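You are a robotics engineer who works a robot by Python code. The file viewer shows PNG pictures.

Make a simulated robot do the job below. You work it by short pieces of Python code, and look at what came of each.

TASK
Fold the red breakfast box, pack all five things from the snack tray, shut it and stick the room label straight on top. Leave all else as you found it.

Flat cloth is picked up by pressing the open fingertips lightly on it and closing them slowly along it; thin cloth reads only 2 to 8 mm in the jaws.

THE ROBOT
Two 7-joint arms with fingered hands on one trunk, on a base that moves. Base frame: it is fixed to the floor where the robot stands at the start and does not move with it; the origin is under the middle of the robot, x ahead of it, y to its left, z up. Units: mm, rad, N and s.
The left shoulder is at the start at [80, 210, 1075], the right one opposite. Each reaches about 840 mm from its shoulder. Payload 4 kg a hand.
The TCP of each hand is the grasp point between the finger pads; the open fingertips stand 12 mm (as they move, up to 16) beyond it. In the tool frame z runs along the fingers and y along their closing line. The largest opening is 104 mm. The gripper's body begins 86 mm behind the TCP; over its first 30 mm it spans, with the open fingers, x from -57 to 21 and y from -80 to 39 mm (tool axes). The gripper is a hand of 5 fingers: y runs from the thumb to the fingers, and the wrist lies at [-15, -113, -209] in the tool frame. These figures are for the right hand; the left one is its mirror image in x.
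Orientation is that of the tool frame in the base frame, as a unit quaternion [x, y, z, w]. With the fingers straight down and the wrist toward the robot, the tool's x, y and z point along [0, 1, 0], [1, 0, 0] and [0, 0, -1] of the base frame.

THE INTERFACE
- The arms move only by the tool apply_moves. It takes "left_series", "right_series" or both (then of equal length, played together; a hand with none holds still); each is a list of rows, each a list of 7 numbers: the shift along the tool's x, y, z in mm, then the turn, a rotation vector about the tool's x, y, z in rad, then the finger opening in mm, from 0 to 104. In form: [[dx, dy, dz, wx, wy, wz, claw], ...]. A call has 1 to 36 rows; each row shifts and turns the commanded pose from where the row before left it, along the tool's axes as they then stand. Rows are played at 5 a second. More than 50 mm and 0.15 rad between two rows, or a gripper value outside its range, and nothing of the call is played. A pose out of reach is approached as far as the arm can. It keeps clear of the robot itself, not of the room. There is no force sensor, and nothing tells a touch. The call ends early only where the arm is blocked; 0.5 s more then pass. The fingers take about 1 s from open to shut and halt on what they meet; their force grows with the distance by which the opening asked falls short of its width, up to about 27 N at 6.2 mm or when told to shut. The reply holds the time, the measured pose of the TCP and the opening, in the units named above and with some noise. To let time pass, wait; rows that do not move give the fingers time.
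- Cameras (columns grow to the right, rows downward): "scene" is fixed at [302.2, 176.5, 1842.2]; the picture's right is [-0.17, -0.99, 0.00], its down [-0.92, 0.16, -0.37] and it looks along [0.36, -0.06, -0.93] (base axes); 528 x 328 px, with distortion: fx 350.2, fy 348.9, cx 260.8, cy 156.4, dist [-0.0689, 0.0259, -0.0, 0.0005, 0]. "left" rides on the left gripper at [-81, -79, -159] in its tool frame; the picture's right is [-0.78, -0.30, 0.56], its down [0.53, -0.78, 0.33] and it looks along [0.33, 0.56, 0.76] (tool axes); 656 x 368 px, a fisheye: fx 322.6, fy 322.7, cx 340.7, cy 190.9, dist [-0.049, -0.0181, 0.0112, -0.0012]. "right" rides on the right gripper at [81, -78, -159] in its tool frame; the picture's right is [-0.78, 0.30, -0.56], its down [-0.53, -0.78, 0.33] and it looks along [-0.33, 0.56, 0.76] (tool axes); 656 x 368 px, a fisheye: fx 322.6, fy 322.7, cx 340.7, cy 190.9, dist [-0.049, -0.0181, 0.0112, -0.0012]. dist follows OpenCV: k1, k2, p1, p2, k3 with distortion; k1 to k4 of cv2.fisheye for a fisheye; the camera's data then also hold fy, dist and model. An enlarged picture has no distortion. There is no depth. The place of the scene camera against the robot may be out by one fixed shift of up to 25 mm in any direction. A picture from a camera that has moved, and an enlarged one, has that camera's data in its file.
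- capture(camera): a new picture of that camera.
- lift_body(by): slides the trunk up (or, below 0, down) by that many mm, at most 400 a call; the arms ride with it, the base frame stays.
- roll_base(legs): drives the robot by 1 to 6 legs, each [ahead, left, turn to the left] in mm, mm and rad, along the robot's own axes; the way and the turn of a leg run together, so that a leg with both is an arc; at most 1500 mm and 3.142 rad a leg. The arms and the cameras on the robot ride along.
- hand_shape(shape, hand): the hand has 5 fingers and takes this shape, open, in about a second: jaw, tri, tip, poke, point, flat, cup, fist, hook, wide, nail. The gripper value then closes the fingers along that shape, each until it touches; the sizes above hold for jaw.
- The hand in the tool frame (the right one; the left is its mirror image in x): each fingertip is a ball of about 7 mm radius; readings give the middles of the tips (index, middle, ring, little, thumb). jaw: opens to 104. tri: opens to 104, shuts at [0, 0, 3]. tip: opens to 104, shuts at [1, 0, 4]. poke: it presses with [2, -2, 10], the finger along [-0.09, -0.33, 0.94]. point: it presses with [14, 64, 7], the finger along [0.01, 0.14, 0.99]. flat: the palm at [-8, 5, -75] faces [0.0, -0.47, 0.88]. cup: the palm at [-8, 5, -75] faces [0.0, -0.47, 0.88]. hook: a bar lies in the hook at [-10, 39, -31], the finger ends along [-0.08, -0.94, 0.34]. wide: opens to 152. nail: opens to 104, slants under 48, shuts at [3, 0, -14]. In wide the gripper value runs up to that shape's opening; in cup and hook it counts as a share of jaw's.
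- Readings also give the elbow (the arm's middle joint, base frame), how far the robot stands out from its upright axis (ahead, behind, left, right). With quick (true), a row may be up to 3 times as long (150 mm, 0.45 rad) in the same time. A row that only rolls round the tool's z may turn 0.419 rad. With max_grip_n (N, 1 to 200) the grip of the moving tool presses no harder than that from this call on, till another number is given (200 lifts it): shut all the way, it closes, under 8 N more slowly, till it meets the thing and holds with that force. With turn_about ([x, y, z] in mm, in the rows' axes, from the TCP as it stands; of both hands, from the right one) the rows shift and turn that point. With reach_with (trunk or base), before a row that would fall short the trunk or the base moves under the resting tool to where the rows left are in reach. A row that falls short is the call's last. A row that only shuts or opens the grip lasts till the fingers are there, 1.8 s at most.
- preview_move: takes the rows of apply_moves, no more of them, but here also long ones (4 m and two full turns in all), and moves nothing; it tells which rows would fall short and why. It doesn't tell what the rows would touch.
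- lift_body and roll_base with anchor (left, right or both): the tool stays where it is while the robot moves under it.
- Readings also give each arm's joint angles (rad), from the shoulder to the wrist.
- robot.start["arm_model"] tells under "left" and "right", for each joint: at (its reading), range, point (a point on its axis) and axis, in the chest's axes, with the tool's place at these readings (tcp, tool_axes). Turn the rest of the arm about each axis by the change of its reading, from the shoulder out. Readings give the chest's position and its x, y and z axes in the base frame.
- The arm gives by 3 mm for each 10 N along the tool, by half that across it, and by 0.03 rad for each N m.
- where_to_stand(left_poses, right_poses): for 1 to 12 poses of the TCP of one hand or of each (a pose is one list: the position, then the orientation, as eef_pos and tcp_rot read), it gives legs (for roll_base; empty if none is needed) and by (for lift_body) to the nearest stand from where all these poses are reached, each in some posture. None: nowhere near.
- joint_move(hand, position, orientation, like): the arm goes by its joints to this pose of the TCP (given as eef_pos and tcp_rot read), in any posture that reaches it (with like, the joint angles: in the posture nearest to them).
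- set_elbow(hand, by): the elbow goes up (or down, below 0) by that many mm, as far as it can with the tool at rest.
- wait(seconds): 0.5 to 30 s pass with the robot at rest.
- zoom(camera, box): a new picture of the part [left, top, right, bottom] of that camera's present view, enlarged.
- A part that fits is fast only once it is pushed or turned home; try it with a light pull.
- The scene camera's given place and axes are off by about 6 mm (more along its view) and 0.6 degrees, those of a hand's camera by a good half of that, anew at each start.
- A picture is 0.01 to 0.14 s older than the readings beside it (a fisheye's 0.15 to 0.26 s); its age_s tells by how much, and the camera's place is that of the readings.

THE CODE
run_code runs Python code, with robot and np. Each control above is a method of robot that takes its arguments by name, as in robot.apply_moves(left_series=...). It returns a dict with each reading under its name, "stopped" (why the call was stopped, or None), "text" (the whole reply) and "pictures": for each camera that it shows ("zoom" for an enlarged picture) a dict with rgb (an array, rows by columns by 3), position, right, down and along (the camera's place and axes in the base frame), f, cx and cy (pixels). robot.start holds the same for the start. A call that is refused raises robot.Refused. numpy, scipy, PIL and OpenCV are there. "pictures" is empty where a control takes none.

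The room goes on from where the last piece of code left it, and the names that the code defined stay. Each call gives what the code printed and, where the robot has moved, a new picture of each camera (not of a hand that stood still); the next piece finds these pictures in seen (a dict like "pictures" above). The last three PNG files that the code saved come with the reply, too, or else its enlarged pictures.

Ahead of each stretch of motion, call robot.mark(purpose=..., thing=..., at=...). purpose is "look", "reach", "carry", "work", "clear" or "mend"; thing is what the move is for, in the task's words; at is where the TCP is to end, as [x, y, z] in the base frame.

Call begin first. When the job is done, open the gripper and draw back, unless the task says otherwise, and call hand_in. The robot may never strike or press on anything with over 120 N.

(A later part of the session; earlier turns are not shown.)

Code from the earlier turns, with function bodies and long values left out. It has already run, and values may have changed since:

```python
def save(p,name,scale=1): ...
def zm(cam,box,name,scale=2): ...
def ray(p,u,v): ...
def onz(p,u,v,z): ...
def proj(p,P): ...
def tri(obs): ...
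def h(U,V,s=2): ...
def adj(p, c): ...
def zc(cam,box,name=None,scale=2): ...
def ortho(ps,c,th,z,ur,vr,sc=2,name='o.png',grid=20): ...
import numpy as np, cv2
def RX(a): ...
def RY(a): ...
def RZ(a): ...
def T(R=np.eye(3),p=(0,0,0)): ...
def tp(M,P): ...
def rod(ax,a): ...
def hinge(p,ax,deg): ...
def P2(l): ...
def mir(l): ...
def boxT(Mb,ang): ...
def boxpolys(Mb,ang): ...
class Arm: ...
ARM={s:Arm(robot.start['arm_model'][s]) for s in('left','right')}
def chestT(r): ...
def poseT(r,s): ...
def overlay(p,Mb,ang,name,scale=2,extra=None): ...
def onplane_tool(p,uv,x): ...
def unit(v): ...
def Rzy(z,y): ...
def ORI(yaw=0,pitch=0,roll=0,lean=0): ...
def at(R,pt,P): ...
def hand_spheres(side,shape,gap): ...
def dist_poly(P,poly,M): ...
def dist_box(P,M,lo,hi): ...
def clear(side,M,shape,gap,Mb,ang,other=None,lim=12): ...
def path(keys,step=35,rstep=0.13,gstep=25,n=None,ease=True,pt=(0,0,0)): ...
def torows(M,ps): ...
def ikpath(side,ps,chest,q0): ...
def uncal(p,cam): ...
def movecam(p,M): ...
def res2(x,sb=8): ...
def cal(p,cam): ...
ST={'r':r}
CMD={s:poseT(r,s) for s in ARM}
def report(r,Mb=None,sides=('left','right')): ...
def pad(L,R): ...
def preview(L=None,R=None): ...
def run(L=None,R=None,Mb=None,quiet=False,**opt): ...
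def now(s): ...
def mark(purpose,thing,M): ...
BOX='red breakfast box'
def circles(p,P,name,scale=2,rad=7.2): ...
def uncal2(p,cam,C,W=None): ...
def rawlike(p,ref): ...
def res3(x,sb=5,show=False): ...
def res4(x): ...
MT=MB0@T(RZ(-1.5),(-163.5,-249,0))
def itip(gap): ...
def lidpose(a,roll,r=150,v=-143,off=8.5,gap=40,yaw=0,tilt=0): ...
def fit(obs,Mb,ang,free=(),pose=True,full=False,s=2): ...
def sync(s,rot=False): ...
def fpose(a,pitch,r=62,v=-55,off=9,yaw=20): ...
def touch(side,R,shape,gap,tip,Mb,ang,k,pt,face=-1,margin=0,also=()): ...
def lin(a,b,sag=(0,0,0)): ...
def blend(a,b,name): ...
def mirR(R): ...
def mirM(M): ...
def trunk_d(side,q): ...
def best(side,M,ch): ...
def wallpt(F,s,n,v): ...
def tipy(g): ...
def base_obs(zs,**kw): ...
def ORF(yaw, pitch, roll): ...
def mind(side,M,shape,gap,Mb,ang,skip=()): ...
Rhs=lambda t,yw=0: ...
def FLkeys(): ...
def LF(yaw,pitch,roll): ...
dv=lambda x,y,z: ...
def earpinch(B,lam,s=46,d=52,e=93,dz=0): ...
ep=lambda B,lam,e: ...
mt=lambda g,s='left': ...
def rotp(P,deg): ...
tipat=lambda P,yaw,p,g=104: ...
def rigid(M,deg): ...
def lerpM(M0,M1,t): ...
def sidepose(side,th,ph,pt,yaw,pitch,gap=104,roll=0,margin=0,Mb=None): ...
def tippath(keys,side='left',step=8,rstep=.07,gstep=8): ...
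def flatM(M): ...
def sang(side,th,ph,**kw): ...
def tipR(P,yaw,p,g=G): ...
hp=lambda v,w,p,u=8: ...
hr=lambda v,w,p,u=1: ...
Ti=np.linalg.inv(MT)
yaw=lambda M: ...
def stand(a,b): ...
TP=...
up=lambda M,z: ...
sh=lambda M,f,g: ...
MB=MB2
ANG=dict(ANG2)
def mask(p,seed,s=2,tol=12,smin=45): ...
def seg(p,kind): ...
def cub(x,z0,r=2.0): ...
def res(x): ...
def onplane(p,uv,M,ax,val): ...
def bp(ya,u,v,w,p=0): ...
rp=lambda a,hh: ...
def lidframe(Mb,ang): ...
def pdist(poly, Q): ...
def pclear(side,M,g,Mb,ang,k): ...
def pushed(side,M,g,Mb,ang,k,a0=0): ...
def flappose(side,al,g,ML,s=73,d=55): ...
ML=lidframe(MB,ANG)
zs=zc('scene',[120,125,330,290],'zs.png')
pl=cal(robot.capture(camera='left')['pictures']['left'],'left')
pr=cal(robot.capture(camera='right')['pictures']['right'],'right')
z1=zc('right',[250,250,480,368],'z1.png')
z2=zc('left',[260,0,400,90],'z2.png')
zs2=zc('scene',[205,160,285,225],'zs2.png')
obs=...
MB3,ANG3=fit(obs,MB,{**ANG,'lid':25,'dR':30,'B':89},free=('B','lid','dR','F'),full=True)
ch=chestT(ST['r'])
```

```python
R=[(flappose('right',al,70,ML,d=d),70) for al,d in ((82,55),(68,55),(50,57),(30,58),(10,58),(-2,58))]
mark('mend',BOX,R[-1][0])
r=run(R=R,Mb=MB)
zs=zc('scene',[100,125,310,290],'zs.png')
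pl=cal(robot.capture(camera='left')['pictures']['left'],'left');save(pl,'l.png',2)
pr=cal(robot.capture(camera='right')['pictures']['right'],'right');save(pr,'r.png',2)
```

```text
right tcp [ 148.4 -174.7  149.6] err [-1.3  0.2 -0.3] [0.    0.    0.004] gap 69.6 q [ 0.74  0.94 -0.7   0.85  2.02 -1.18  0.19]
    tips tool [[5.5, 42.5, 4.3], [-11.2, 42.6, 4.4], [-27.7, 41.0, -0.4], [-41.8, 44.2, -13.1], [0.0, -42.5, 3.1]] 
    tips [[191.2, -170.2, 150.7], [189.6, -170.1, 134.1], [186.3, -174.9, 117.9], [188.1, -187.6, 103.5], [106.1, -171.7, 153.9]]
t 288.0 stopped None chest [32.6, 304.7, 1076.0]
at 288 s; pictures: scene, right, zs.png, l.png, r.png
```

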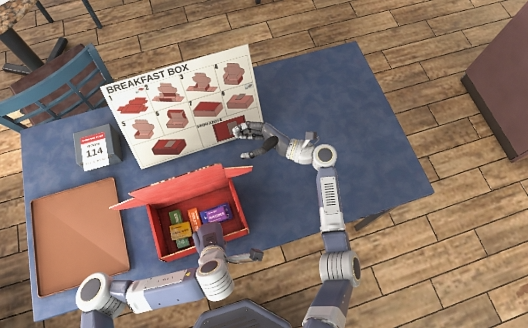

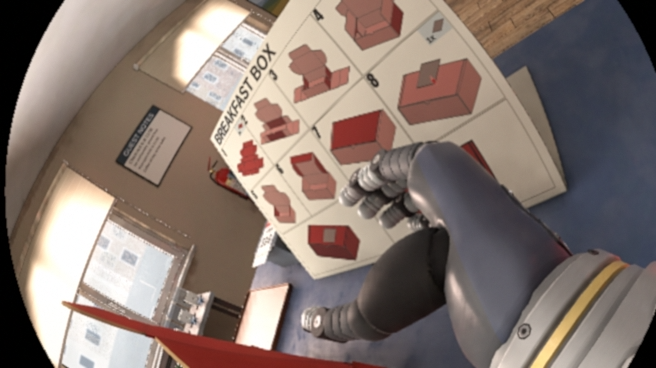

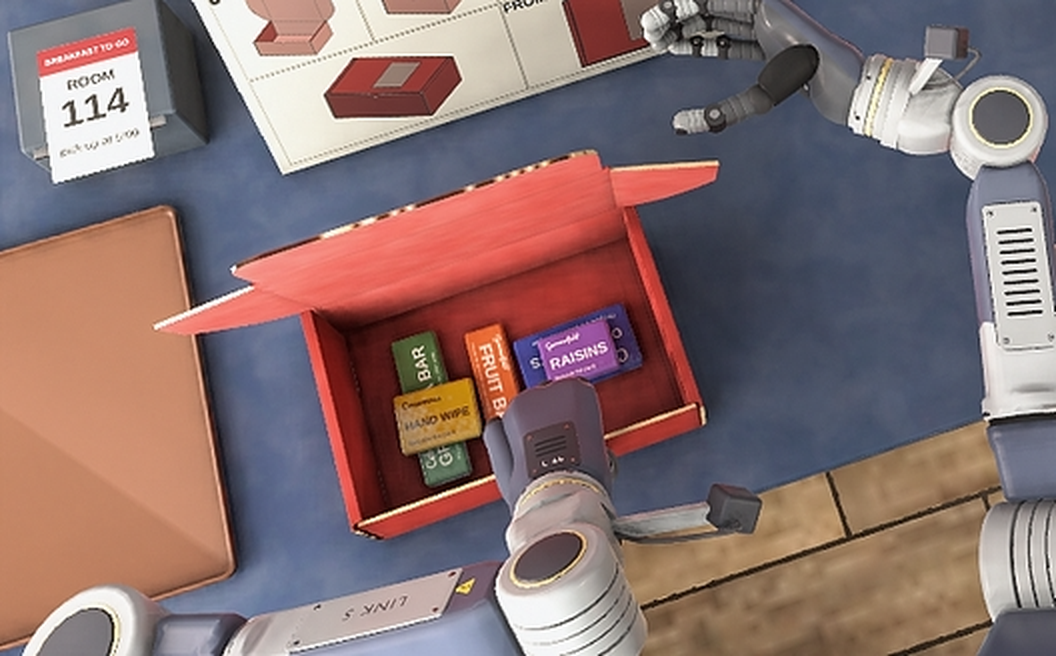

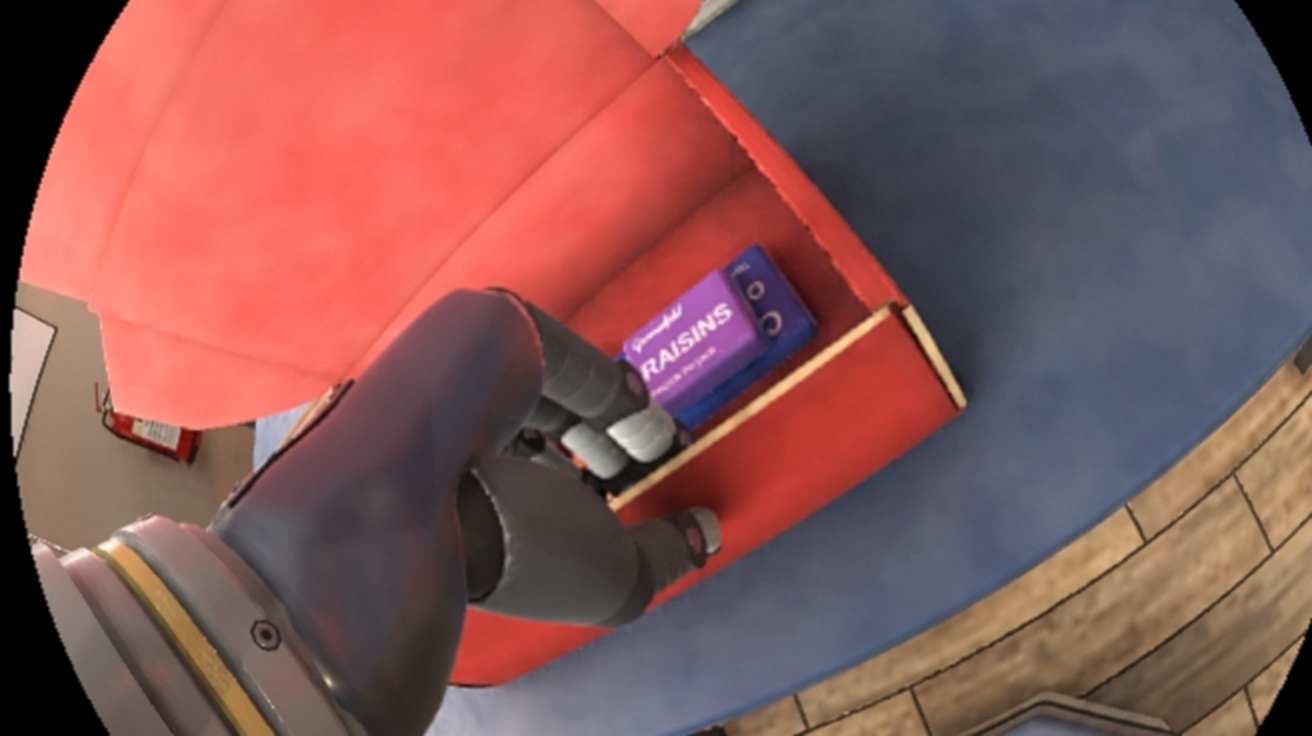

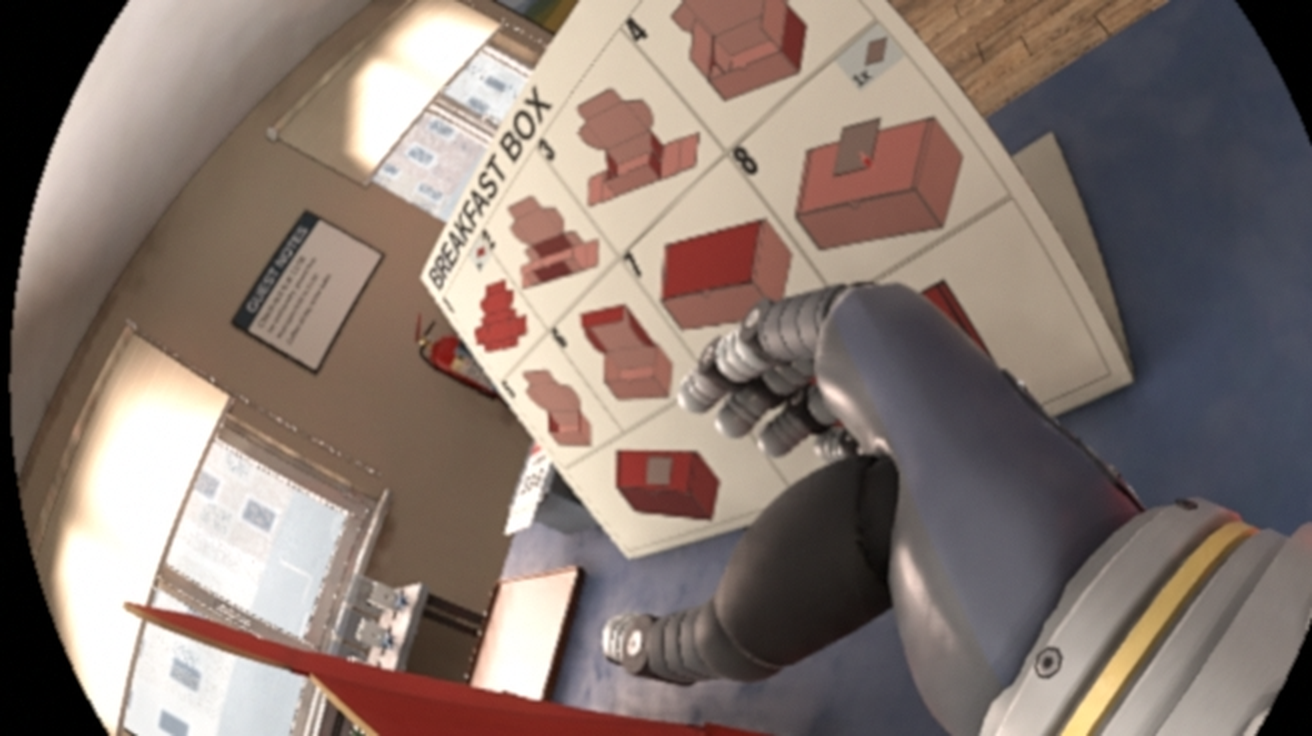

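```python
obs=base_obs(zs,FL=(356,528),FR=(697,405),dL1=(154,327),dR1=(718,161),dR2=(717,179),lidR=(611,168))+base_obs(pl,dL1=(113,410),FR=(893,306))+[(pl,'lid',(163,-114.7,3),(665,55)),(pl,'base',(-81.5,-124,0),(965,407)),(pr,'lid',(322,-114.7,1.5),(305,672))]
MB3,ANG3=fit(obs,MB,{**ANG,'lid':12,'dR':13,'B':88},free=('B','lid','dR','F'))
print((Ti@MB3).round(2))
overlay(zs,MB3,ANG3,'zs.png');overlay(pr,MB3,ANG3,'r.png');overlay(pl,MB3,ANG3,'l.png')
print(tp(np.linalg.inv(MB3)@boxT(MB3,ANG3)['tuck'],(397,-45,1.5)))
```

```text
fit [-2.1  2.5  2.3] {'B': np.float64(91.5), 'lid': np.float64(8.0), 'dR': np.float64(10.7), 'F': np.float64(89.5)}  res [2.5, -1.5, 0.6, 0.1, 1.9, 0.6, 1.1, 0.8, -0.5, -0.9, 0.2, -0.1, -0.2, -0.4, -0.4, 1.2, -2.8, 2.3, -2.1, 0.7, -5.4, -1.6]
[[ 1.0000e+00 -3.0000e-02  0.0000e+00  1.4015e+02]
 [ 3.0000e-02  1.0000e+00  0.0000e+00  7.2564e+02]
 [ 0.0000e+00  0.0000e+00  1.0000e+00  0.0000e+00]
 [ 0.0000e+00  0.0000e+00  0.0000e+00  1.0000e+00]]
[ 39.97289797 -45.         314.1127947 ]
at 288 s; pictures: zs.png, r.png, l.png
```

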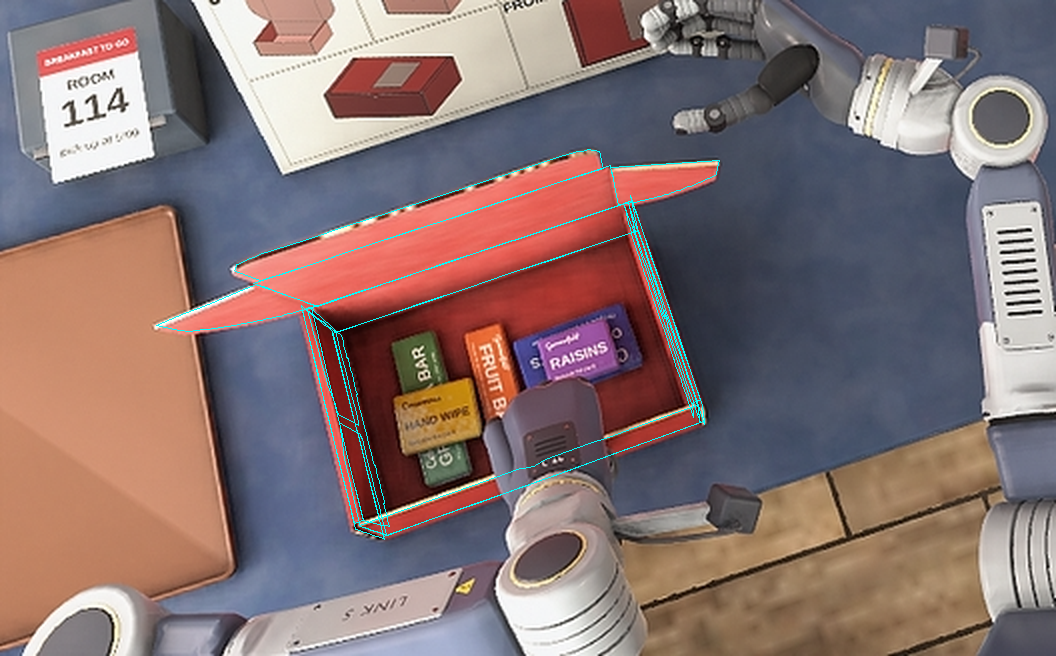

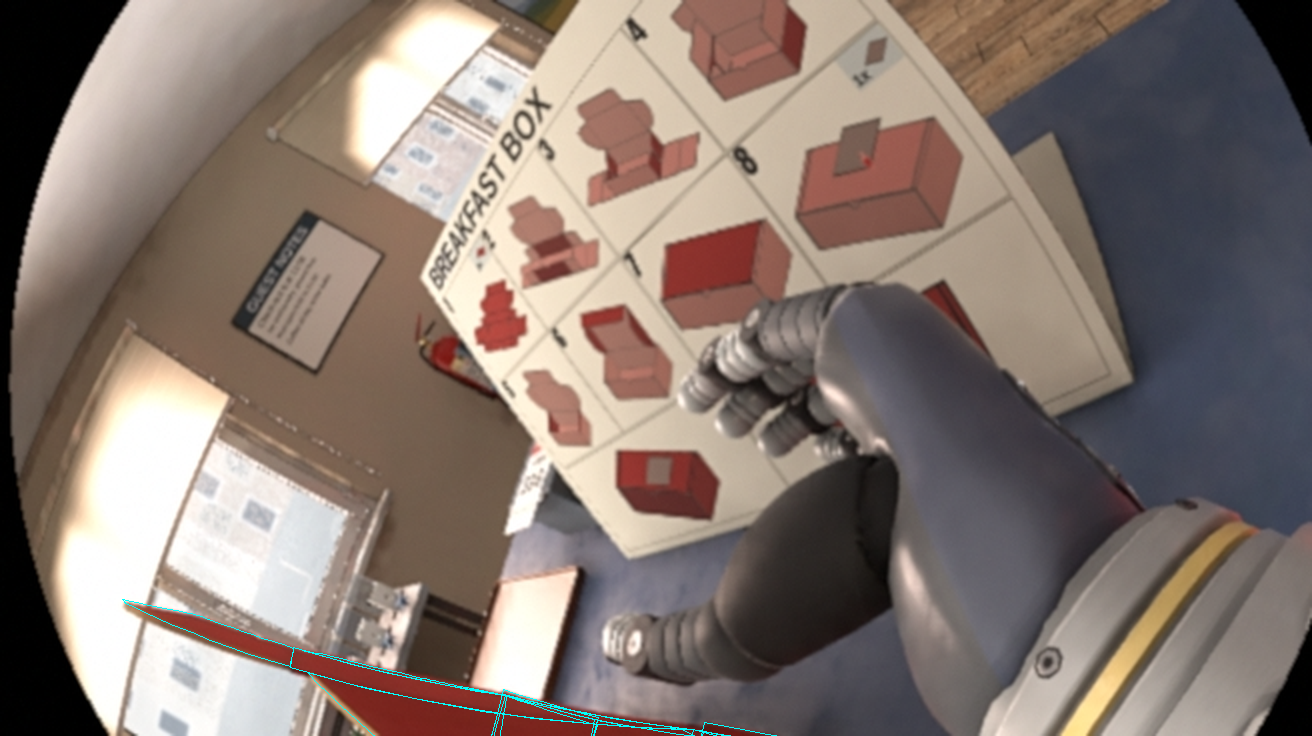

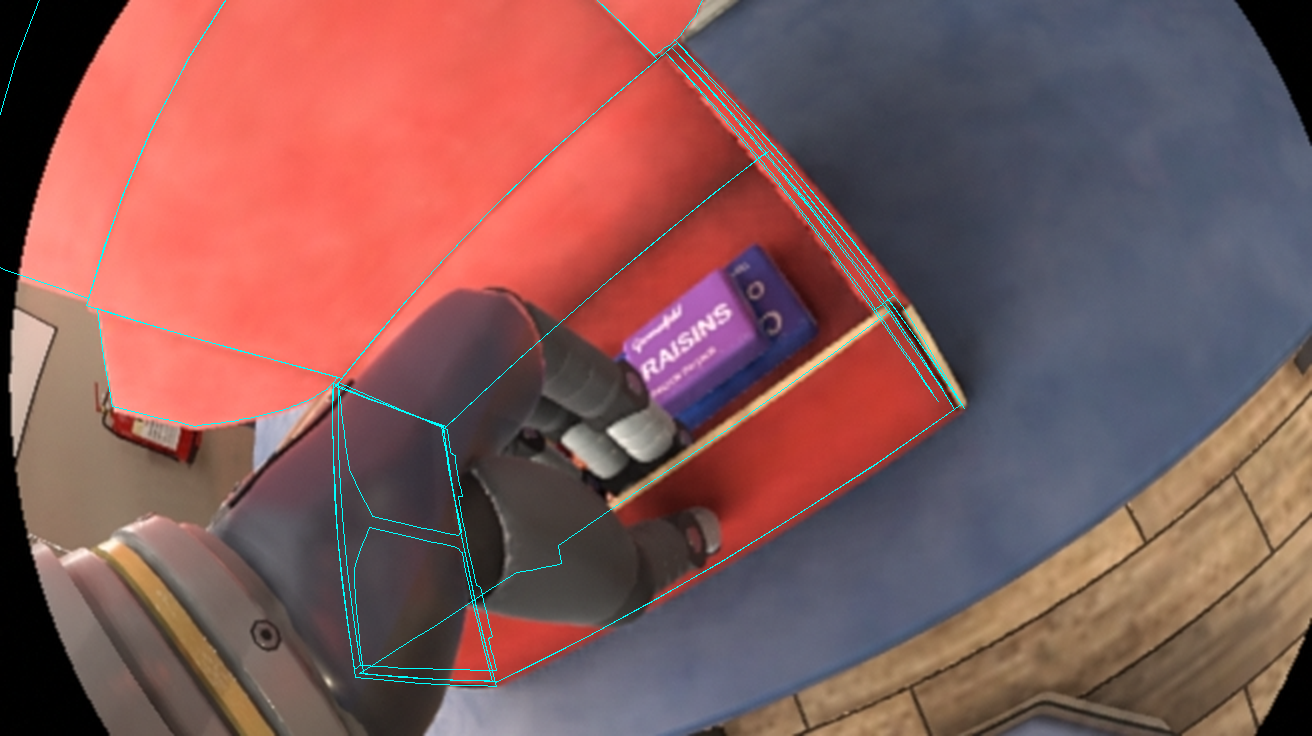

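```python
MB=MB3;Mi=np.linalg.inv(MB);ANG=dict(ANG3);ANG['B']=90.5
MLa=lidframe(MB,ANG)
ANGu={**ANG,'B':90,'lid':-2};MLu=lidframe(MB,ANGu)
top=lambda ML_,v,s,du=0:ML_@T(ORI(0,0),(du,v,s))
MLm=lidframe(MB,{**ANG,'lid':4})
c0=Mi@CMD['left']
Pt=top(MLu,-45,174,2.5)
keys=[(up(CMD['left'],2),30),(MB@T(c0[:3,:3],(-78,-41,110)),36),(bp(0,-66,-43,210,6),44),(bp(0,-35,-45,305,9),50),(top(MLa,-45,262,-2),52),(top(MLa,-45,215,3),44,30),(top(MLm,-45,186,3),30,25),(Pt,20,18)]
L=[(up(CMD['left'],2),30)]+path(keys,step=44)
for M,g in L: print(tp(Mi,M[:3,3]).round(0),round(g),clear('left',M,'jaw',g,MB,ANG,lim=10,other=('right',CMD['right'],'jaw',70)))
preview(L=L)
```

```text
[-78. -41.  57.] 30 []
[-78. -41.  77.] 32 []
[-78. -41. 116.] 36 []
[-75. -42. 156.] 40 []
[-69. -43. 195.] 43 []
[-61. -44. 235.] 45 []
[-50. -44. 276.] 48 []
[-33. -45. 307.] 50 []
[  5. -45. 330.] 51 [('tuck', 'mtip', 9.3)]
[ 39. -45. 342.] 52 []
[ 47. -45. 319.] 47 []
[ 54. -45. 289.] 41 []
[ 68. -45. 270.] 31 [('tuck', 't0', -2.9)]
[ 82. -45. 259.] 24 [('lid', 'ttip', 8.2), ('tuck', 't1', -9.4)]
[ 90. -45. 257.] 20 [('tuck', 't1', 0.2)]
15 rows: every row is in reach
left fingertips at the last pose, as now bent (base frame): [[633.0, 281.0, 1034.0], [629.0, 297.0, 1034.0], [627.0, 314.0, 1037.0], [624.0, 330.0, 1049.0], [619.0, 285.0, 1036.0]]
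at 288 s; pictures: scene
```

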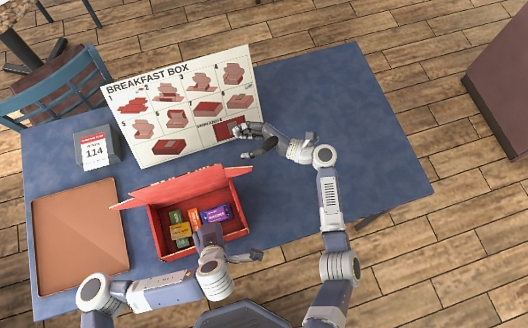

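```python
keys=[(up(CMD['left'],2),30),(MB@T(c0[:3,:3],(-78,-41,110)),36),(bp(0,-68,-43,215,6),44),(bp(0,-36,-45,318,9),50),(top(MLa,-45,264,-2),52),(top(MLa,-45,215,3),44,30),(top(MLm,-45,186,3),30,25),(Pt,20,18)]
L=[(up(CMD['left'],2),30)]+path(keys,step=45)+[(Pt,0)]
print([tp(Mi,M[:3,3]).round(0).tolist() for M,g in L])
mark('reach',BOX,Pt)
r=run(L=L,Mb=MB,max_grip_n=200)
zs=zc('scene',[100,105,310,290],'zs.png')
pl=cal(robot.capture(camera='left')['pictures']['left'],'left');overlay(pl,MB,ANGu,'l.png')
pr=cal(robot.capture(camera='right')['pictures']['right'],'right');overlay(pr,MB,ANGu,'r.png')
```

```text
[[-78.0, -41.0, 57.0], [-78.0, -41.0, 77.0], [-78.0, -41.0, 118.0], [-75.0, -42.0, 158.0], [-70.0, -43.0, 198.0], [-64.0, -43.0, 240.0], [-53.0, -44.0, 284.0], [-38.0, -45.0, 316.0], [-0.0, -45.0, 334.0], [38.0, -45.0, 344.0], [46.0, -45.0, 322.0], [54.0, -45.0, 291.0], [67.0, -45.0, 270.0], [82.0, -45.0, 260.0], [90.0, -45.0, 257.0], [90.0, -45.0, 257.0]]
left tcp [ 87.  -42.9 256.4] err [-2.7  2.1 -0.5] [ 0.003 -0.001 -0.002] gap 13.0 q [-0.16  1.83 -1.31  0.91  1.06 -1.64  1.03]
    tips tool [[-7.0, 10.6, 2.8], [11.0, 9.7, 1.4], [27.1, 11.3, 0.2], [41.8, 12.5, -11.6], [-2.2, -2.2, -2.0]] 
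    tips [[97.5, -49.9, 253.2], [96.6, -31.9, 254.7], [98.3, -15.8, 255.9], [99.9, -1.2, 267.7], [84.8, -45.1, 258.5]]
t 292.1 stopped None chest [33.1, 302.6, 1075.7]
at 292 s; pictures: scene, left, zs.png, l.png, r.png
```

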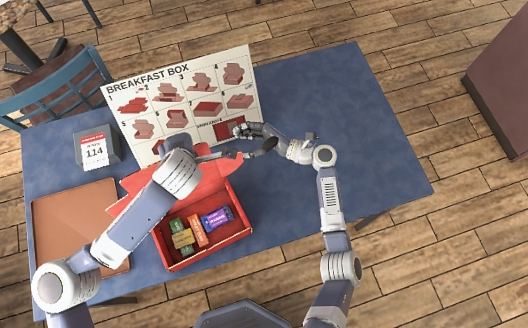

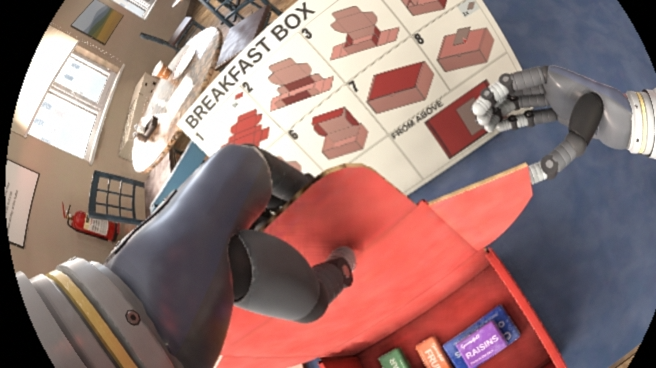

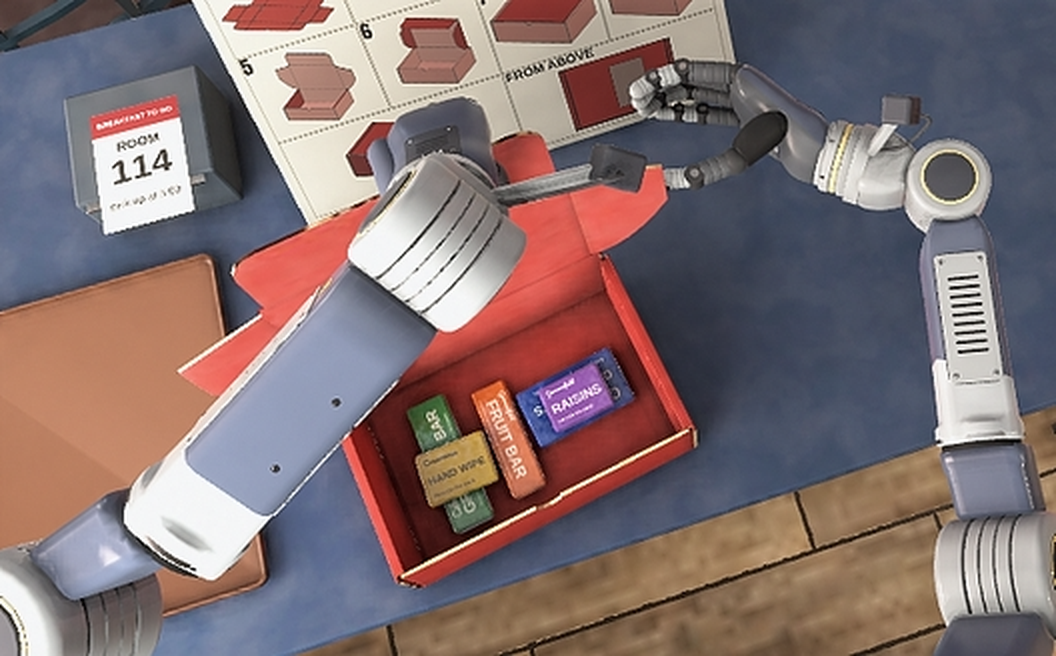

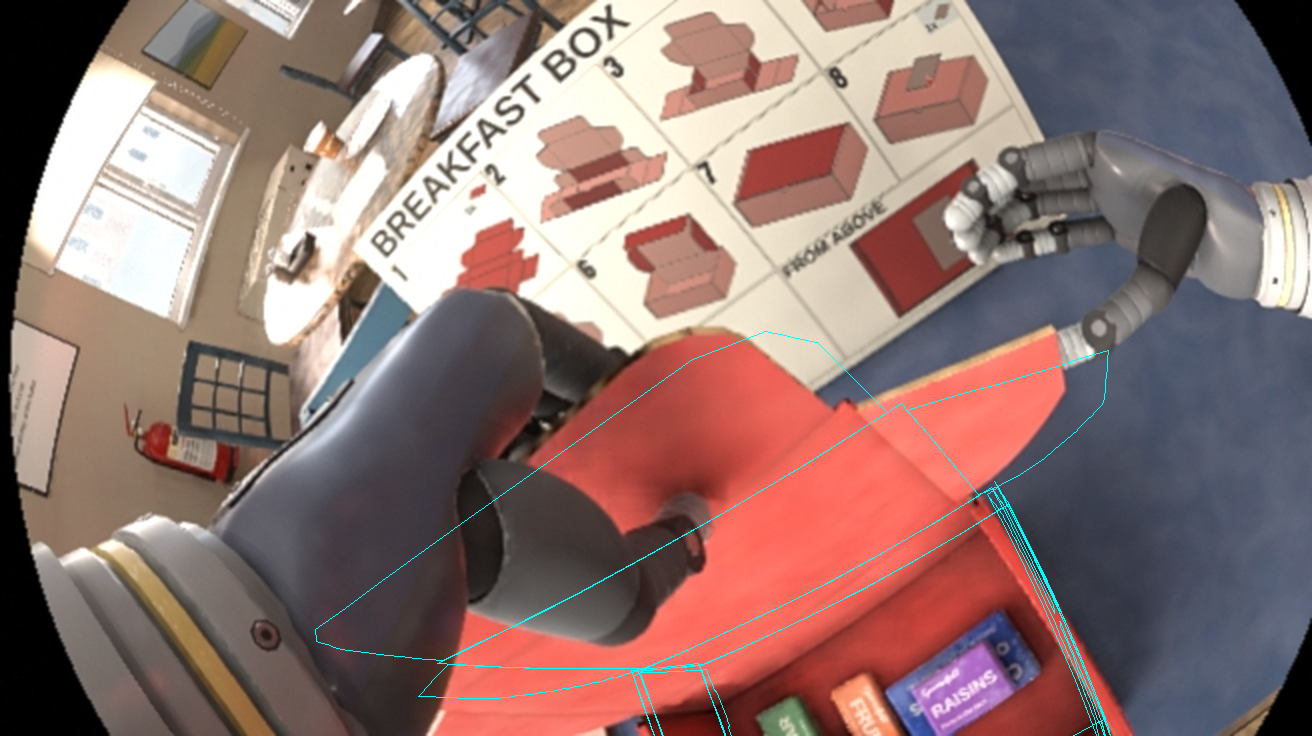

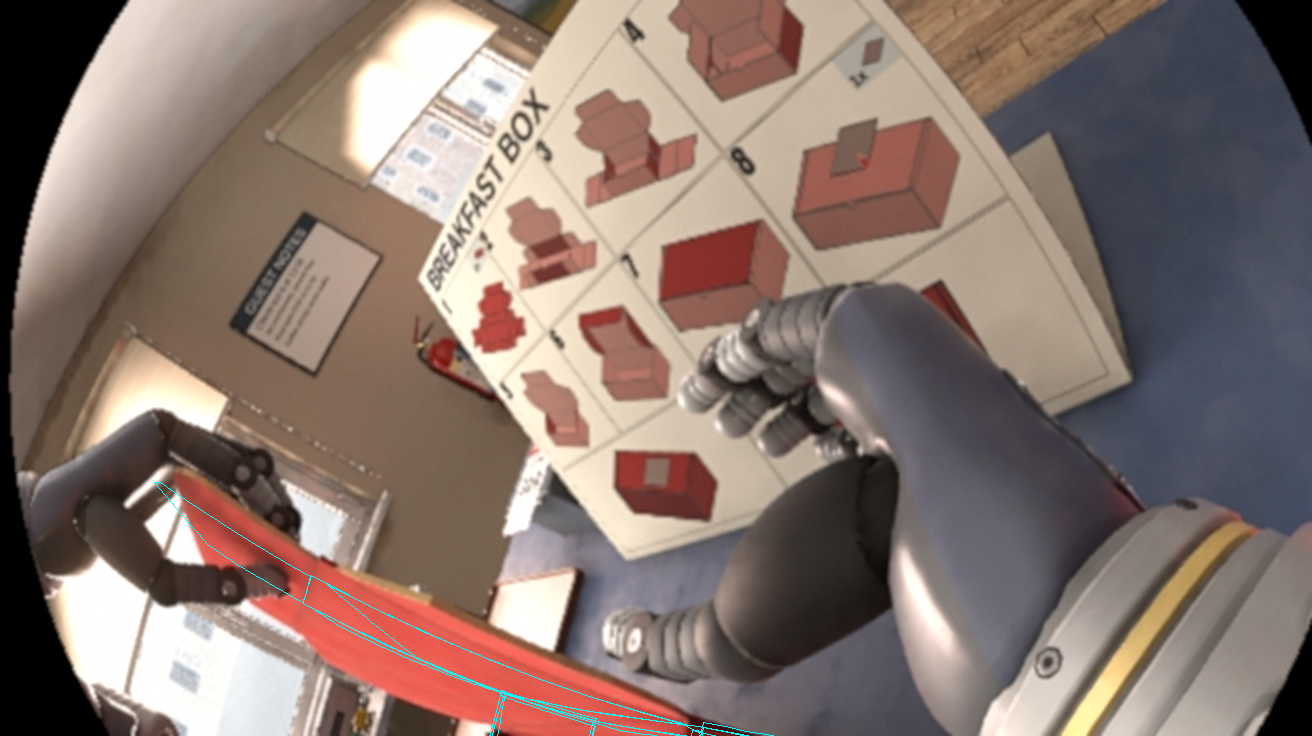

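```python
zl=zc('left',[390,130,600,330],'zl.png')
obs=base_obs(zs,FL=(402,577),FR=(691,428),dL1=(178,370),nL=(535,507),nR=(562,495),lidL=(263,313))+base_obs(pl,dR1=(1054,329),dR2=(1066,371),lidR=(850,402))+[(pl,'lid',(163,-114.7,3),(968,500)),(pr,'lid',(322,-114.7,1.5),(328,562)),(pr,'dR',(289.8,-186,1.5),(431,600))]
MB3,ANG3=fit(obs,MB,{**ANG,'lid':-2,'B':90},free=('B','lid','dR'),full=True)
print((Ti@MB3).round(2));print([tp(Ti@MB3,(a,b,0)).round(1).tolist() for a in(-81,81) for b in(-125,125)])
overlay(zs,MB3,ANG3,'zs.png');overlay(pl,MB3,ANG3,'l.png')
```

```text
fit [-27.2  -5.2   6.8] {'B': np.float64(82.0), 'lid': np.float64(9.5), 'dR': np.float64(9.0)} [ 4.9  5.7 -1.5] res [-0.9, -1.0, 1.8, 0.6, 5.8, 0.3, 2.4, -0.1, -0.2, -0.1, -0.1, -0.7, -0.3, 0.4, -0.1, 6.7, 0.3, 2.5, -3.0, 0.3, -1.0, -1.2, 0.4, -2.1]
[[ 9.8000e-01 -1.5000e-01  9.0000e-02  1.1315e+02]
 [ 1.5000e-01  9.9000e-01  4.0000e-02  7.1959e+02]
 [-1.0000e-01 -3.0000e-02  9.9000e-01  4.8800e+00]
 [ 0.0000e+00  0.0000e+00  0.0000e+00  1.0000e+00]]
[[52.0, 584.2, 16.2], [14.8, 831.4, 9.6], [211.5, 607.8, 0.2], [174.3, 854.9, -6.4]]
at 292 s; pictures: zl.png, zs.png, l.png
```

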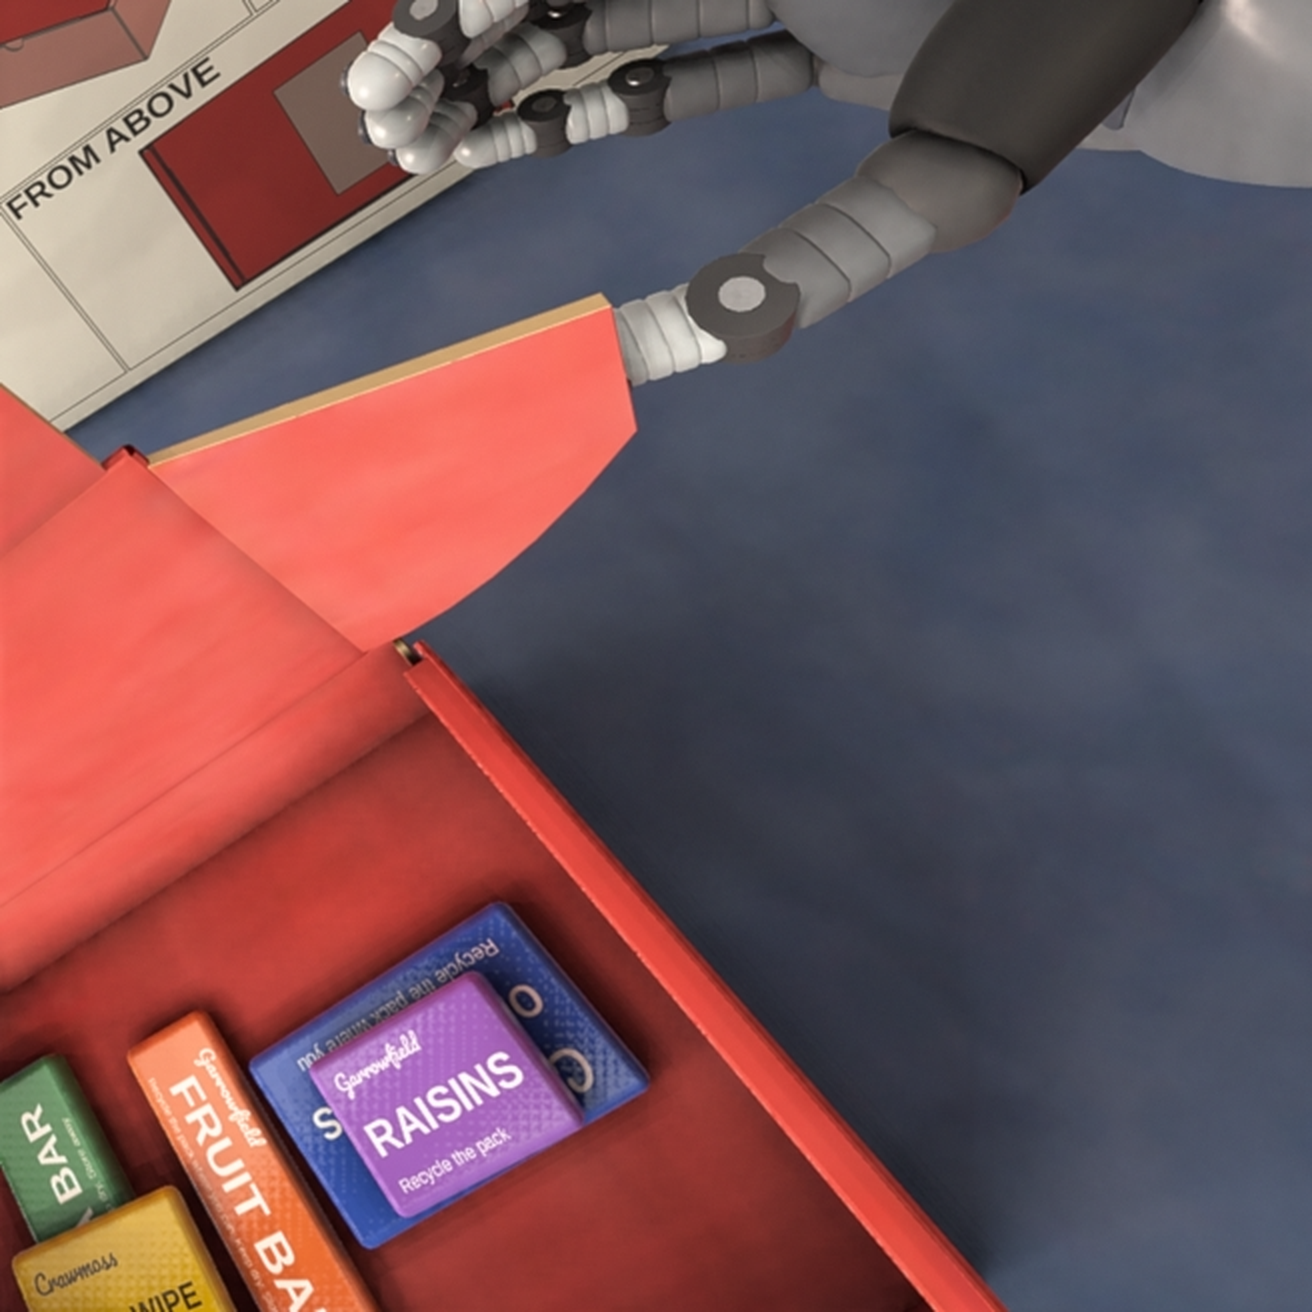

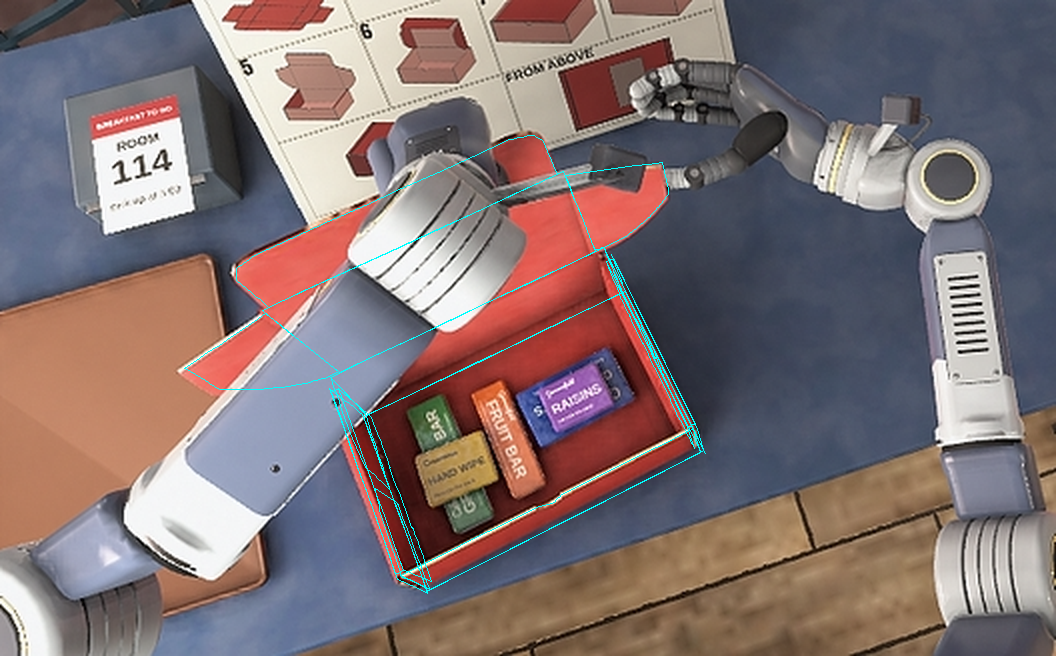

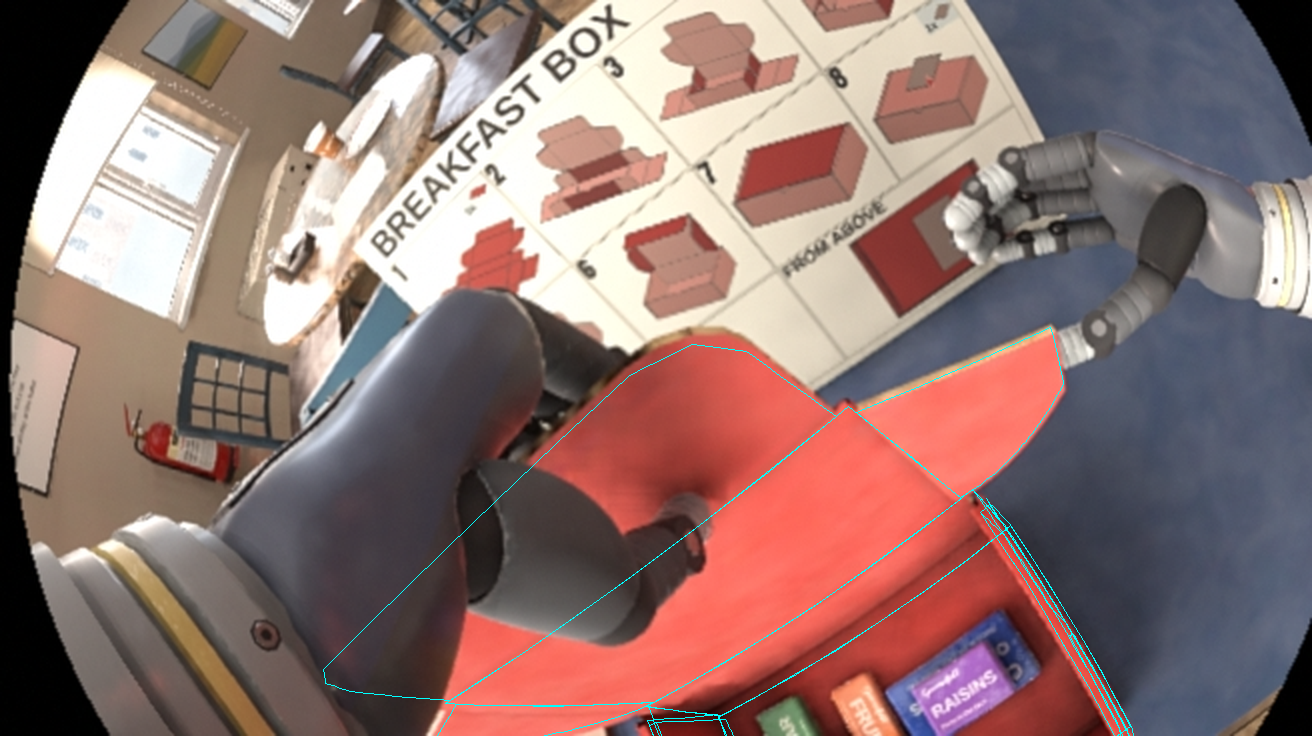

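```python
zs2=zc('scene',[135,200,265,285],'zs2.png')
zl2=zc('left',[470,230,620,368],'zl2.png')
```

```text
at 292 s; pictures: zs2.png, zl2.png
```

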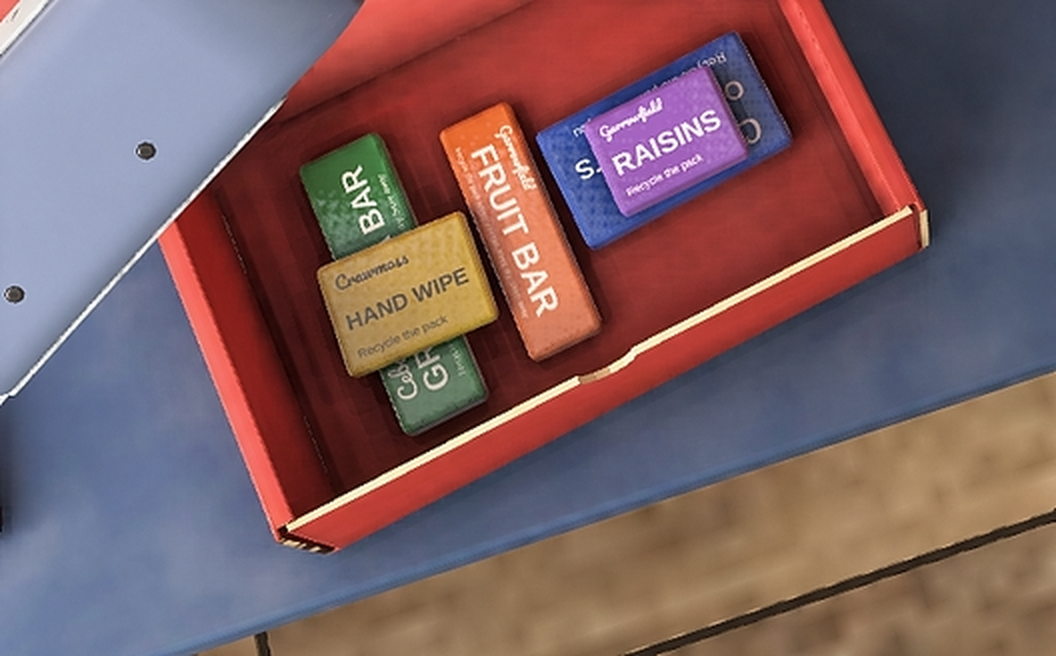

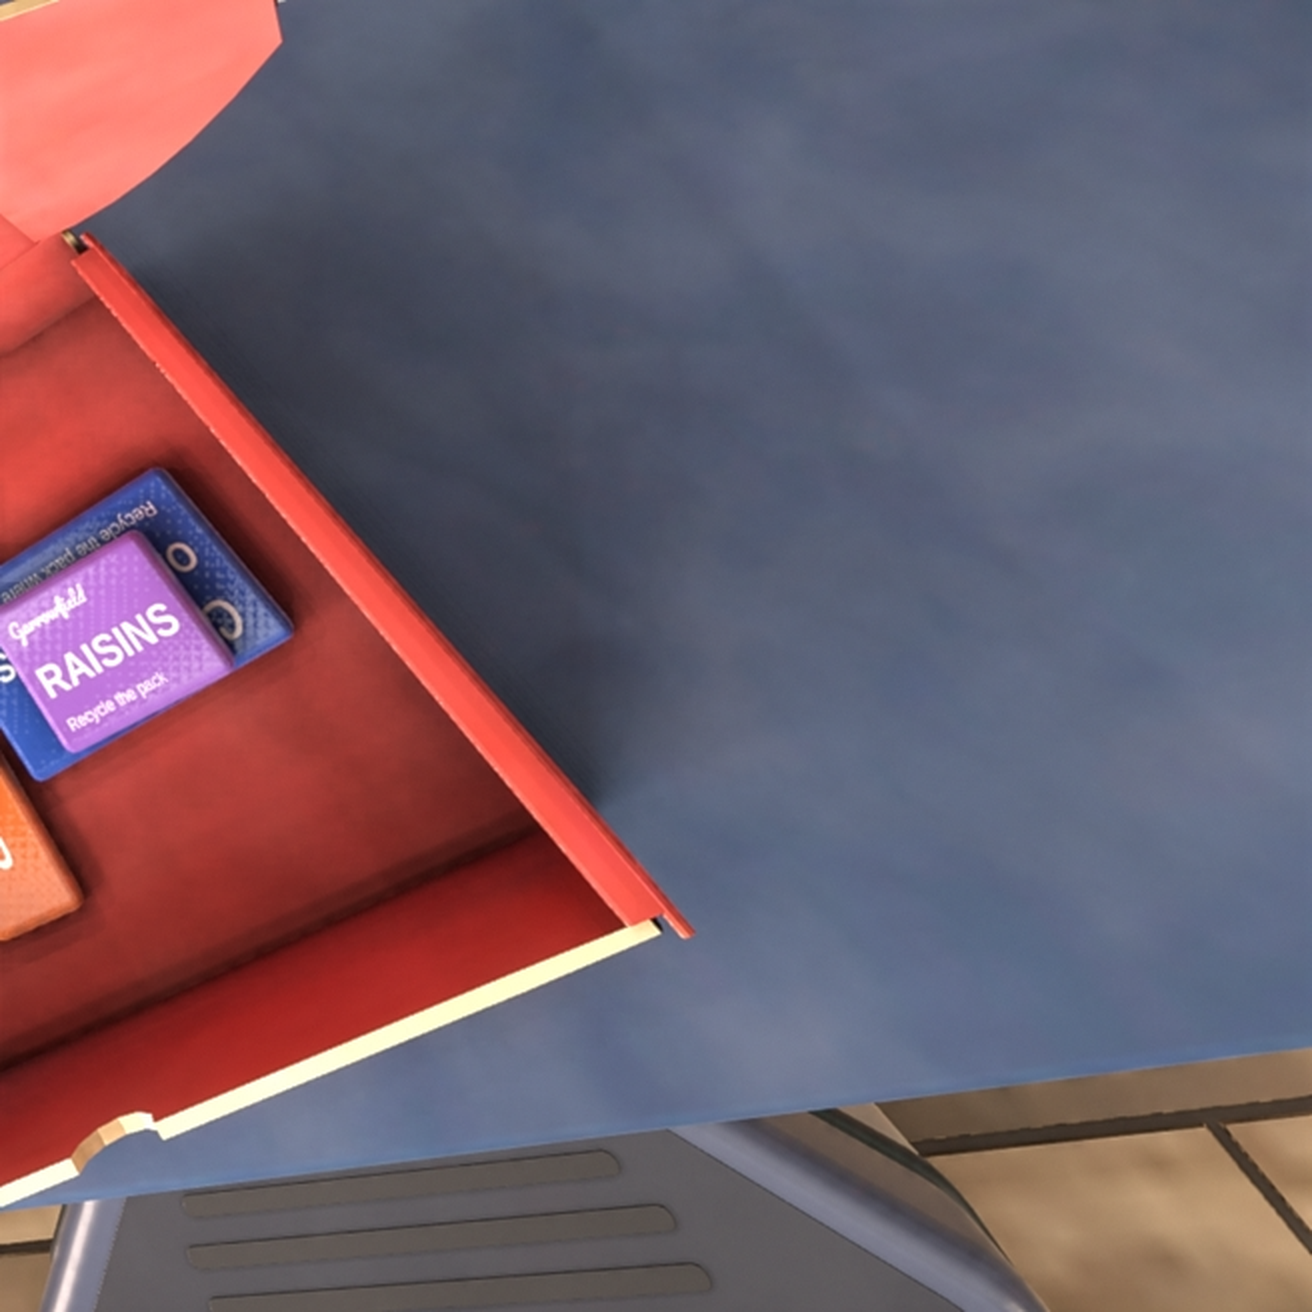

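```python
obs=base_obs(zs2,FL=(289,528),FR=(912,209),nL=(580,379),nR=(632,353))+[(zs2,'base',(-82.5,124,0),(332,551)),(zs2,'base',(-82.5,-124,0),(922,247))]+base_obs(zs,dL1=(178,370))+base_obs(zl,dR1=(611,307),dR2=(636,430))+base_obs(zl2,FR=(658,926),nR=(160,1131),nL=(75,1166))+[(zl,'dR',(165.2,-114.7,3),(362,655)),(zl,'lid',(322,-114.7,3),(132,452)),(pr,'lid',(322,-114.7,1.5),(328,562)),(pr,'dR',(289.8,-186,1.5),(431,600)),(pl,'tuck',(390.7,-103.8,3),(693,335)),(pl,'tuck',(375.8,-109.8,3),(735,338))]
MB3,ANG3=fit(obs,MB,{**ANG,'lid':-2,'B':90,'tuck':0},free=('B','lid','dR','tuck','F'),full=True)
print([tp(Ti@MB3,(a,b,0)).round(1).tolist() for a in(-81,81) for b in(-125,125)])
MB4,ANG4=fit(obs,MB,{**ANG,'lid':-2,'B':90,'tuck':0},free=('B','lid','dR','tuck','F'))
print((Ti@MB4).round(2))
overlay(zs,MB4,ANG4,'zs.png');overlay(pl,MB4,ANG4,'l.png');overlay(pr,MB4,ANG4,'r.png')
```

```text
fit [-18.5   1.    7.5] {'B': np.float64(83.1), 'lid': np.float64(1.8), 'dR': np.float64(11.5), 'tuck': np.float64(-1.5), 'F': np.float64(91.1)} [-0.9 -0.8  0.3] res [0.0, -0.1, 0.4, 0.0, 1.1, -0.5, 0.6, -0.5, 2.7, -1.2, -0.4, 0.7, 1.5, 0.2, -0.6, 0.7, -0.7, 1.1, -2.3, 1.0, -2.5, 1.0, 0.7, -0.3, 0.0, 0.0, 0.2, 0.4, -2.2, -3.1, -0.0, -0.7, 0.3, -1.5, 3.2, 0.2]
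[[61.8, 589.8, -2.6], [21.7, 836.5, -1.4], [221.6, 615.7, -0.3], [181.6, 862.5, 0.8]]
fit [-18.7   0.3   7.4] {'B': np.float64(83.6), 'lid': np.float64(2.2), 'dR': np.float64(11.4), 'tuck': np.float64(-1.6), 'F': np.float64(90.8)}  res [-0.3, -0.8, 0.5, -0.8, 0.9, -1.2, 0.5, -1.2, 3.1, -1.4, 0.4, 0.4, 1.7, 0.3, -0.7, 0.6, -0.6, 0.9, -1.2, 1.9, -2.9, 1.8, 0.1, 0.4, 0.3, -0.3, -0.1, 0.6, -2.5, -3.1, -0.5, -0.8, -0.2, -1.2, 2.7, 0.6]
[[ 9.9000e-01 -1.6000e-01  0.0000e+00  1.2147e+02]
 [ 1.6000e-01  9.9000e-01  0.0000e+00  7.2536e+02]
 [ 0.0000e+00  0.0000e+00  1.0000e+00  0.0000e+00]
 [ 0.0000e+00  0.0000e+00  0.0000e+00  1.0000e+00]]
at 292 s; pictures: zs.png, l.png, r.png
```

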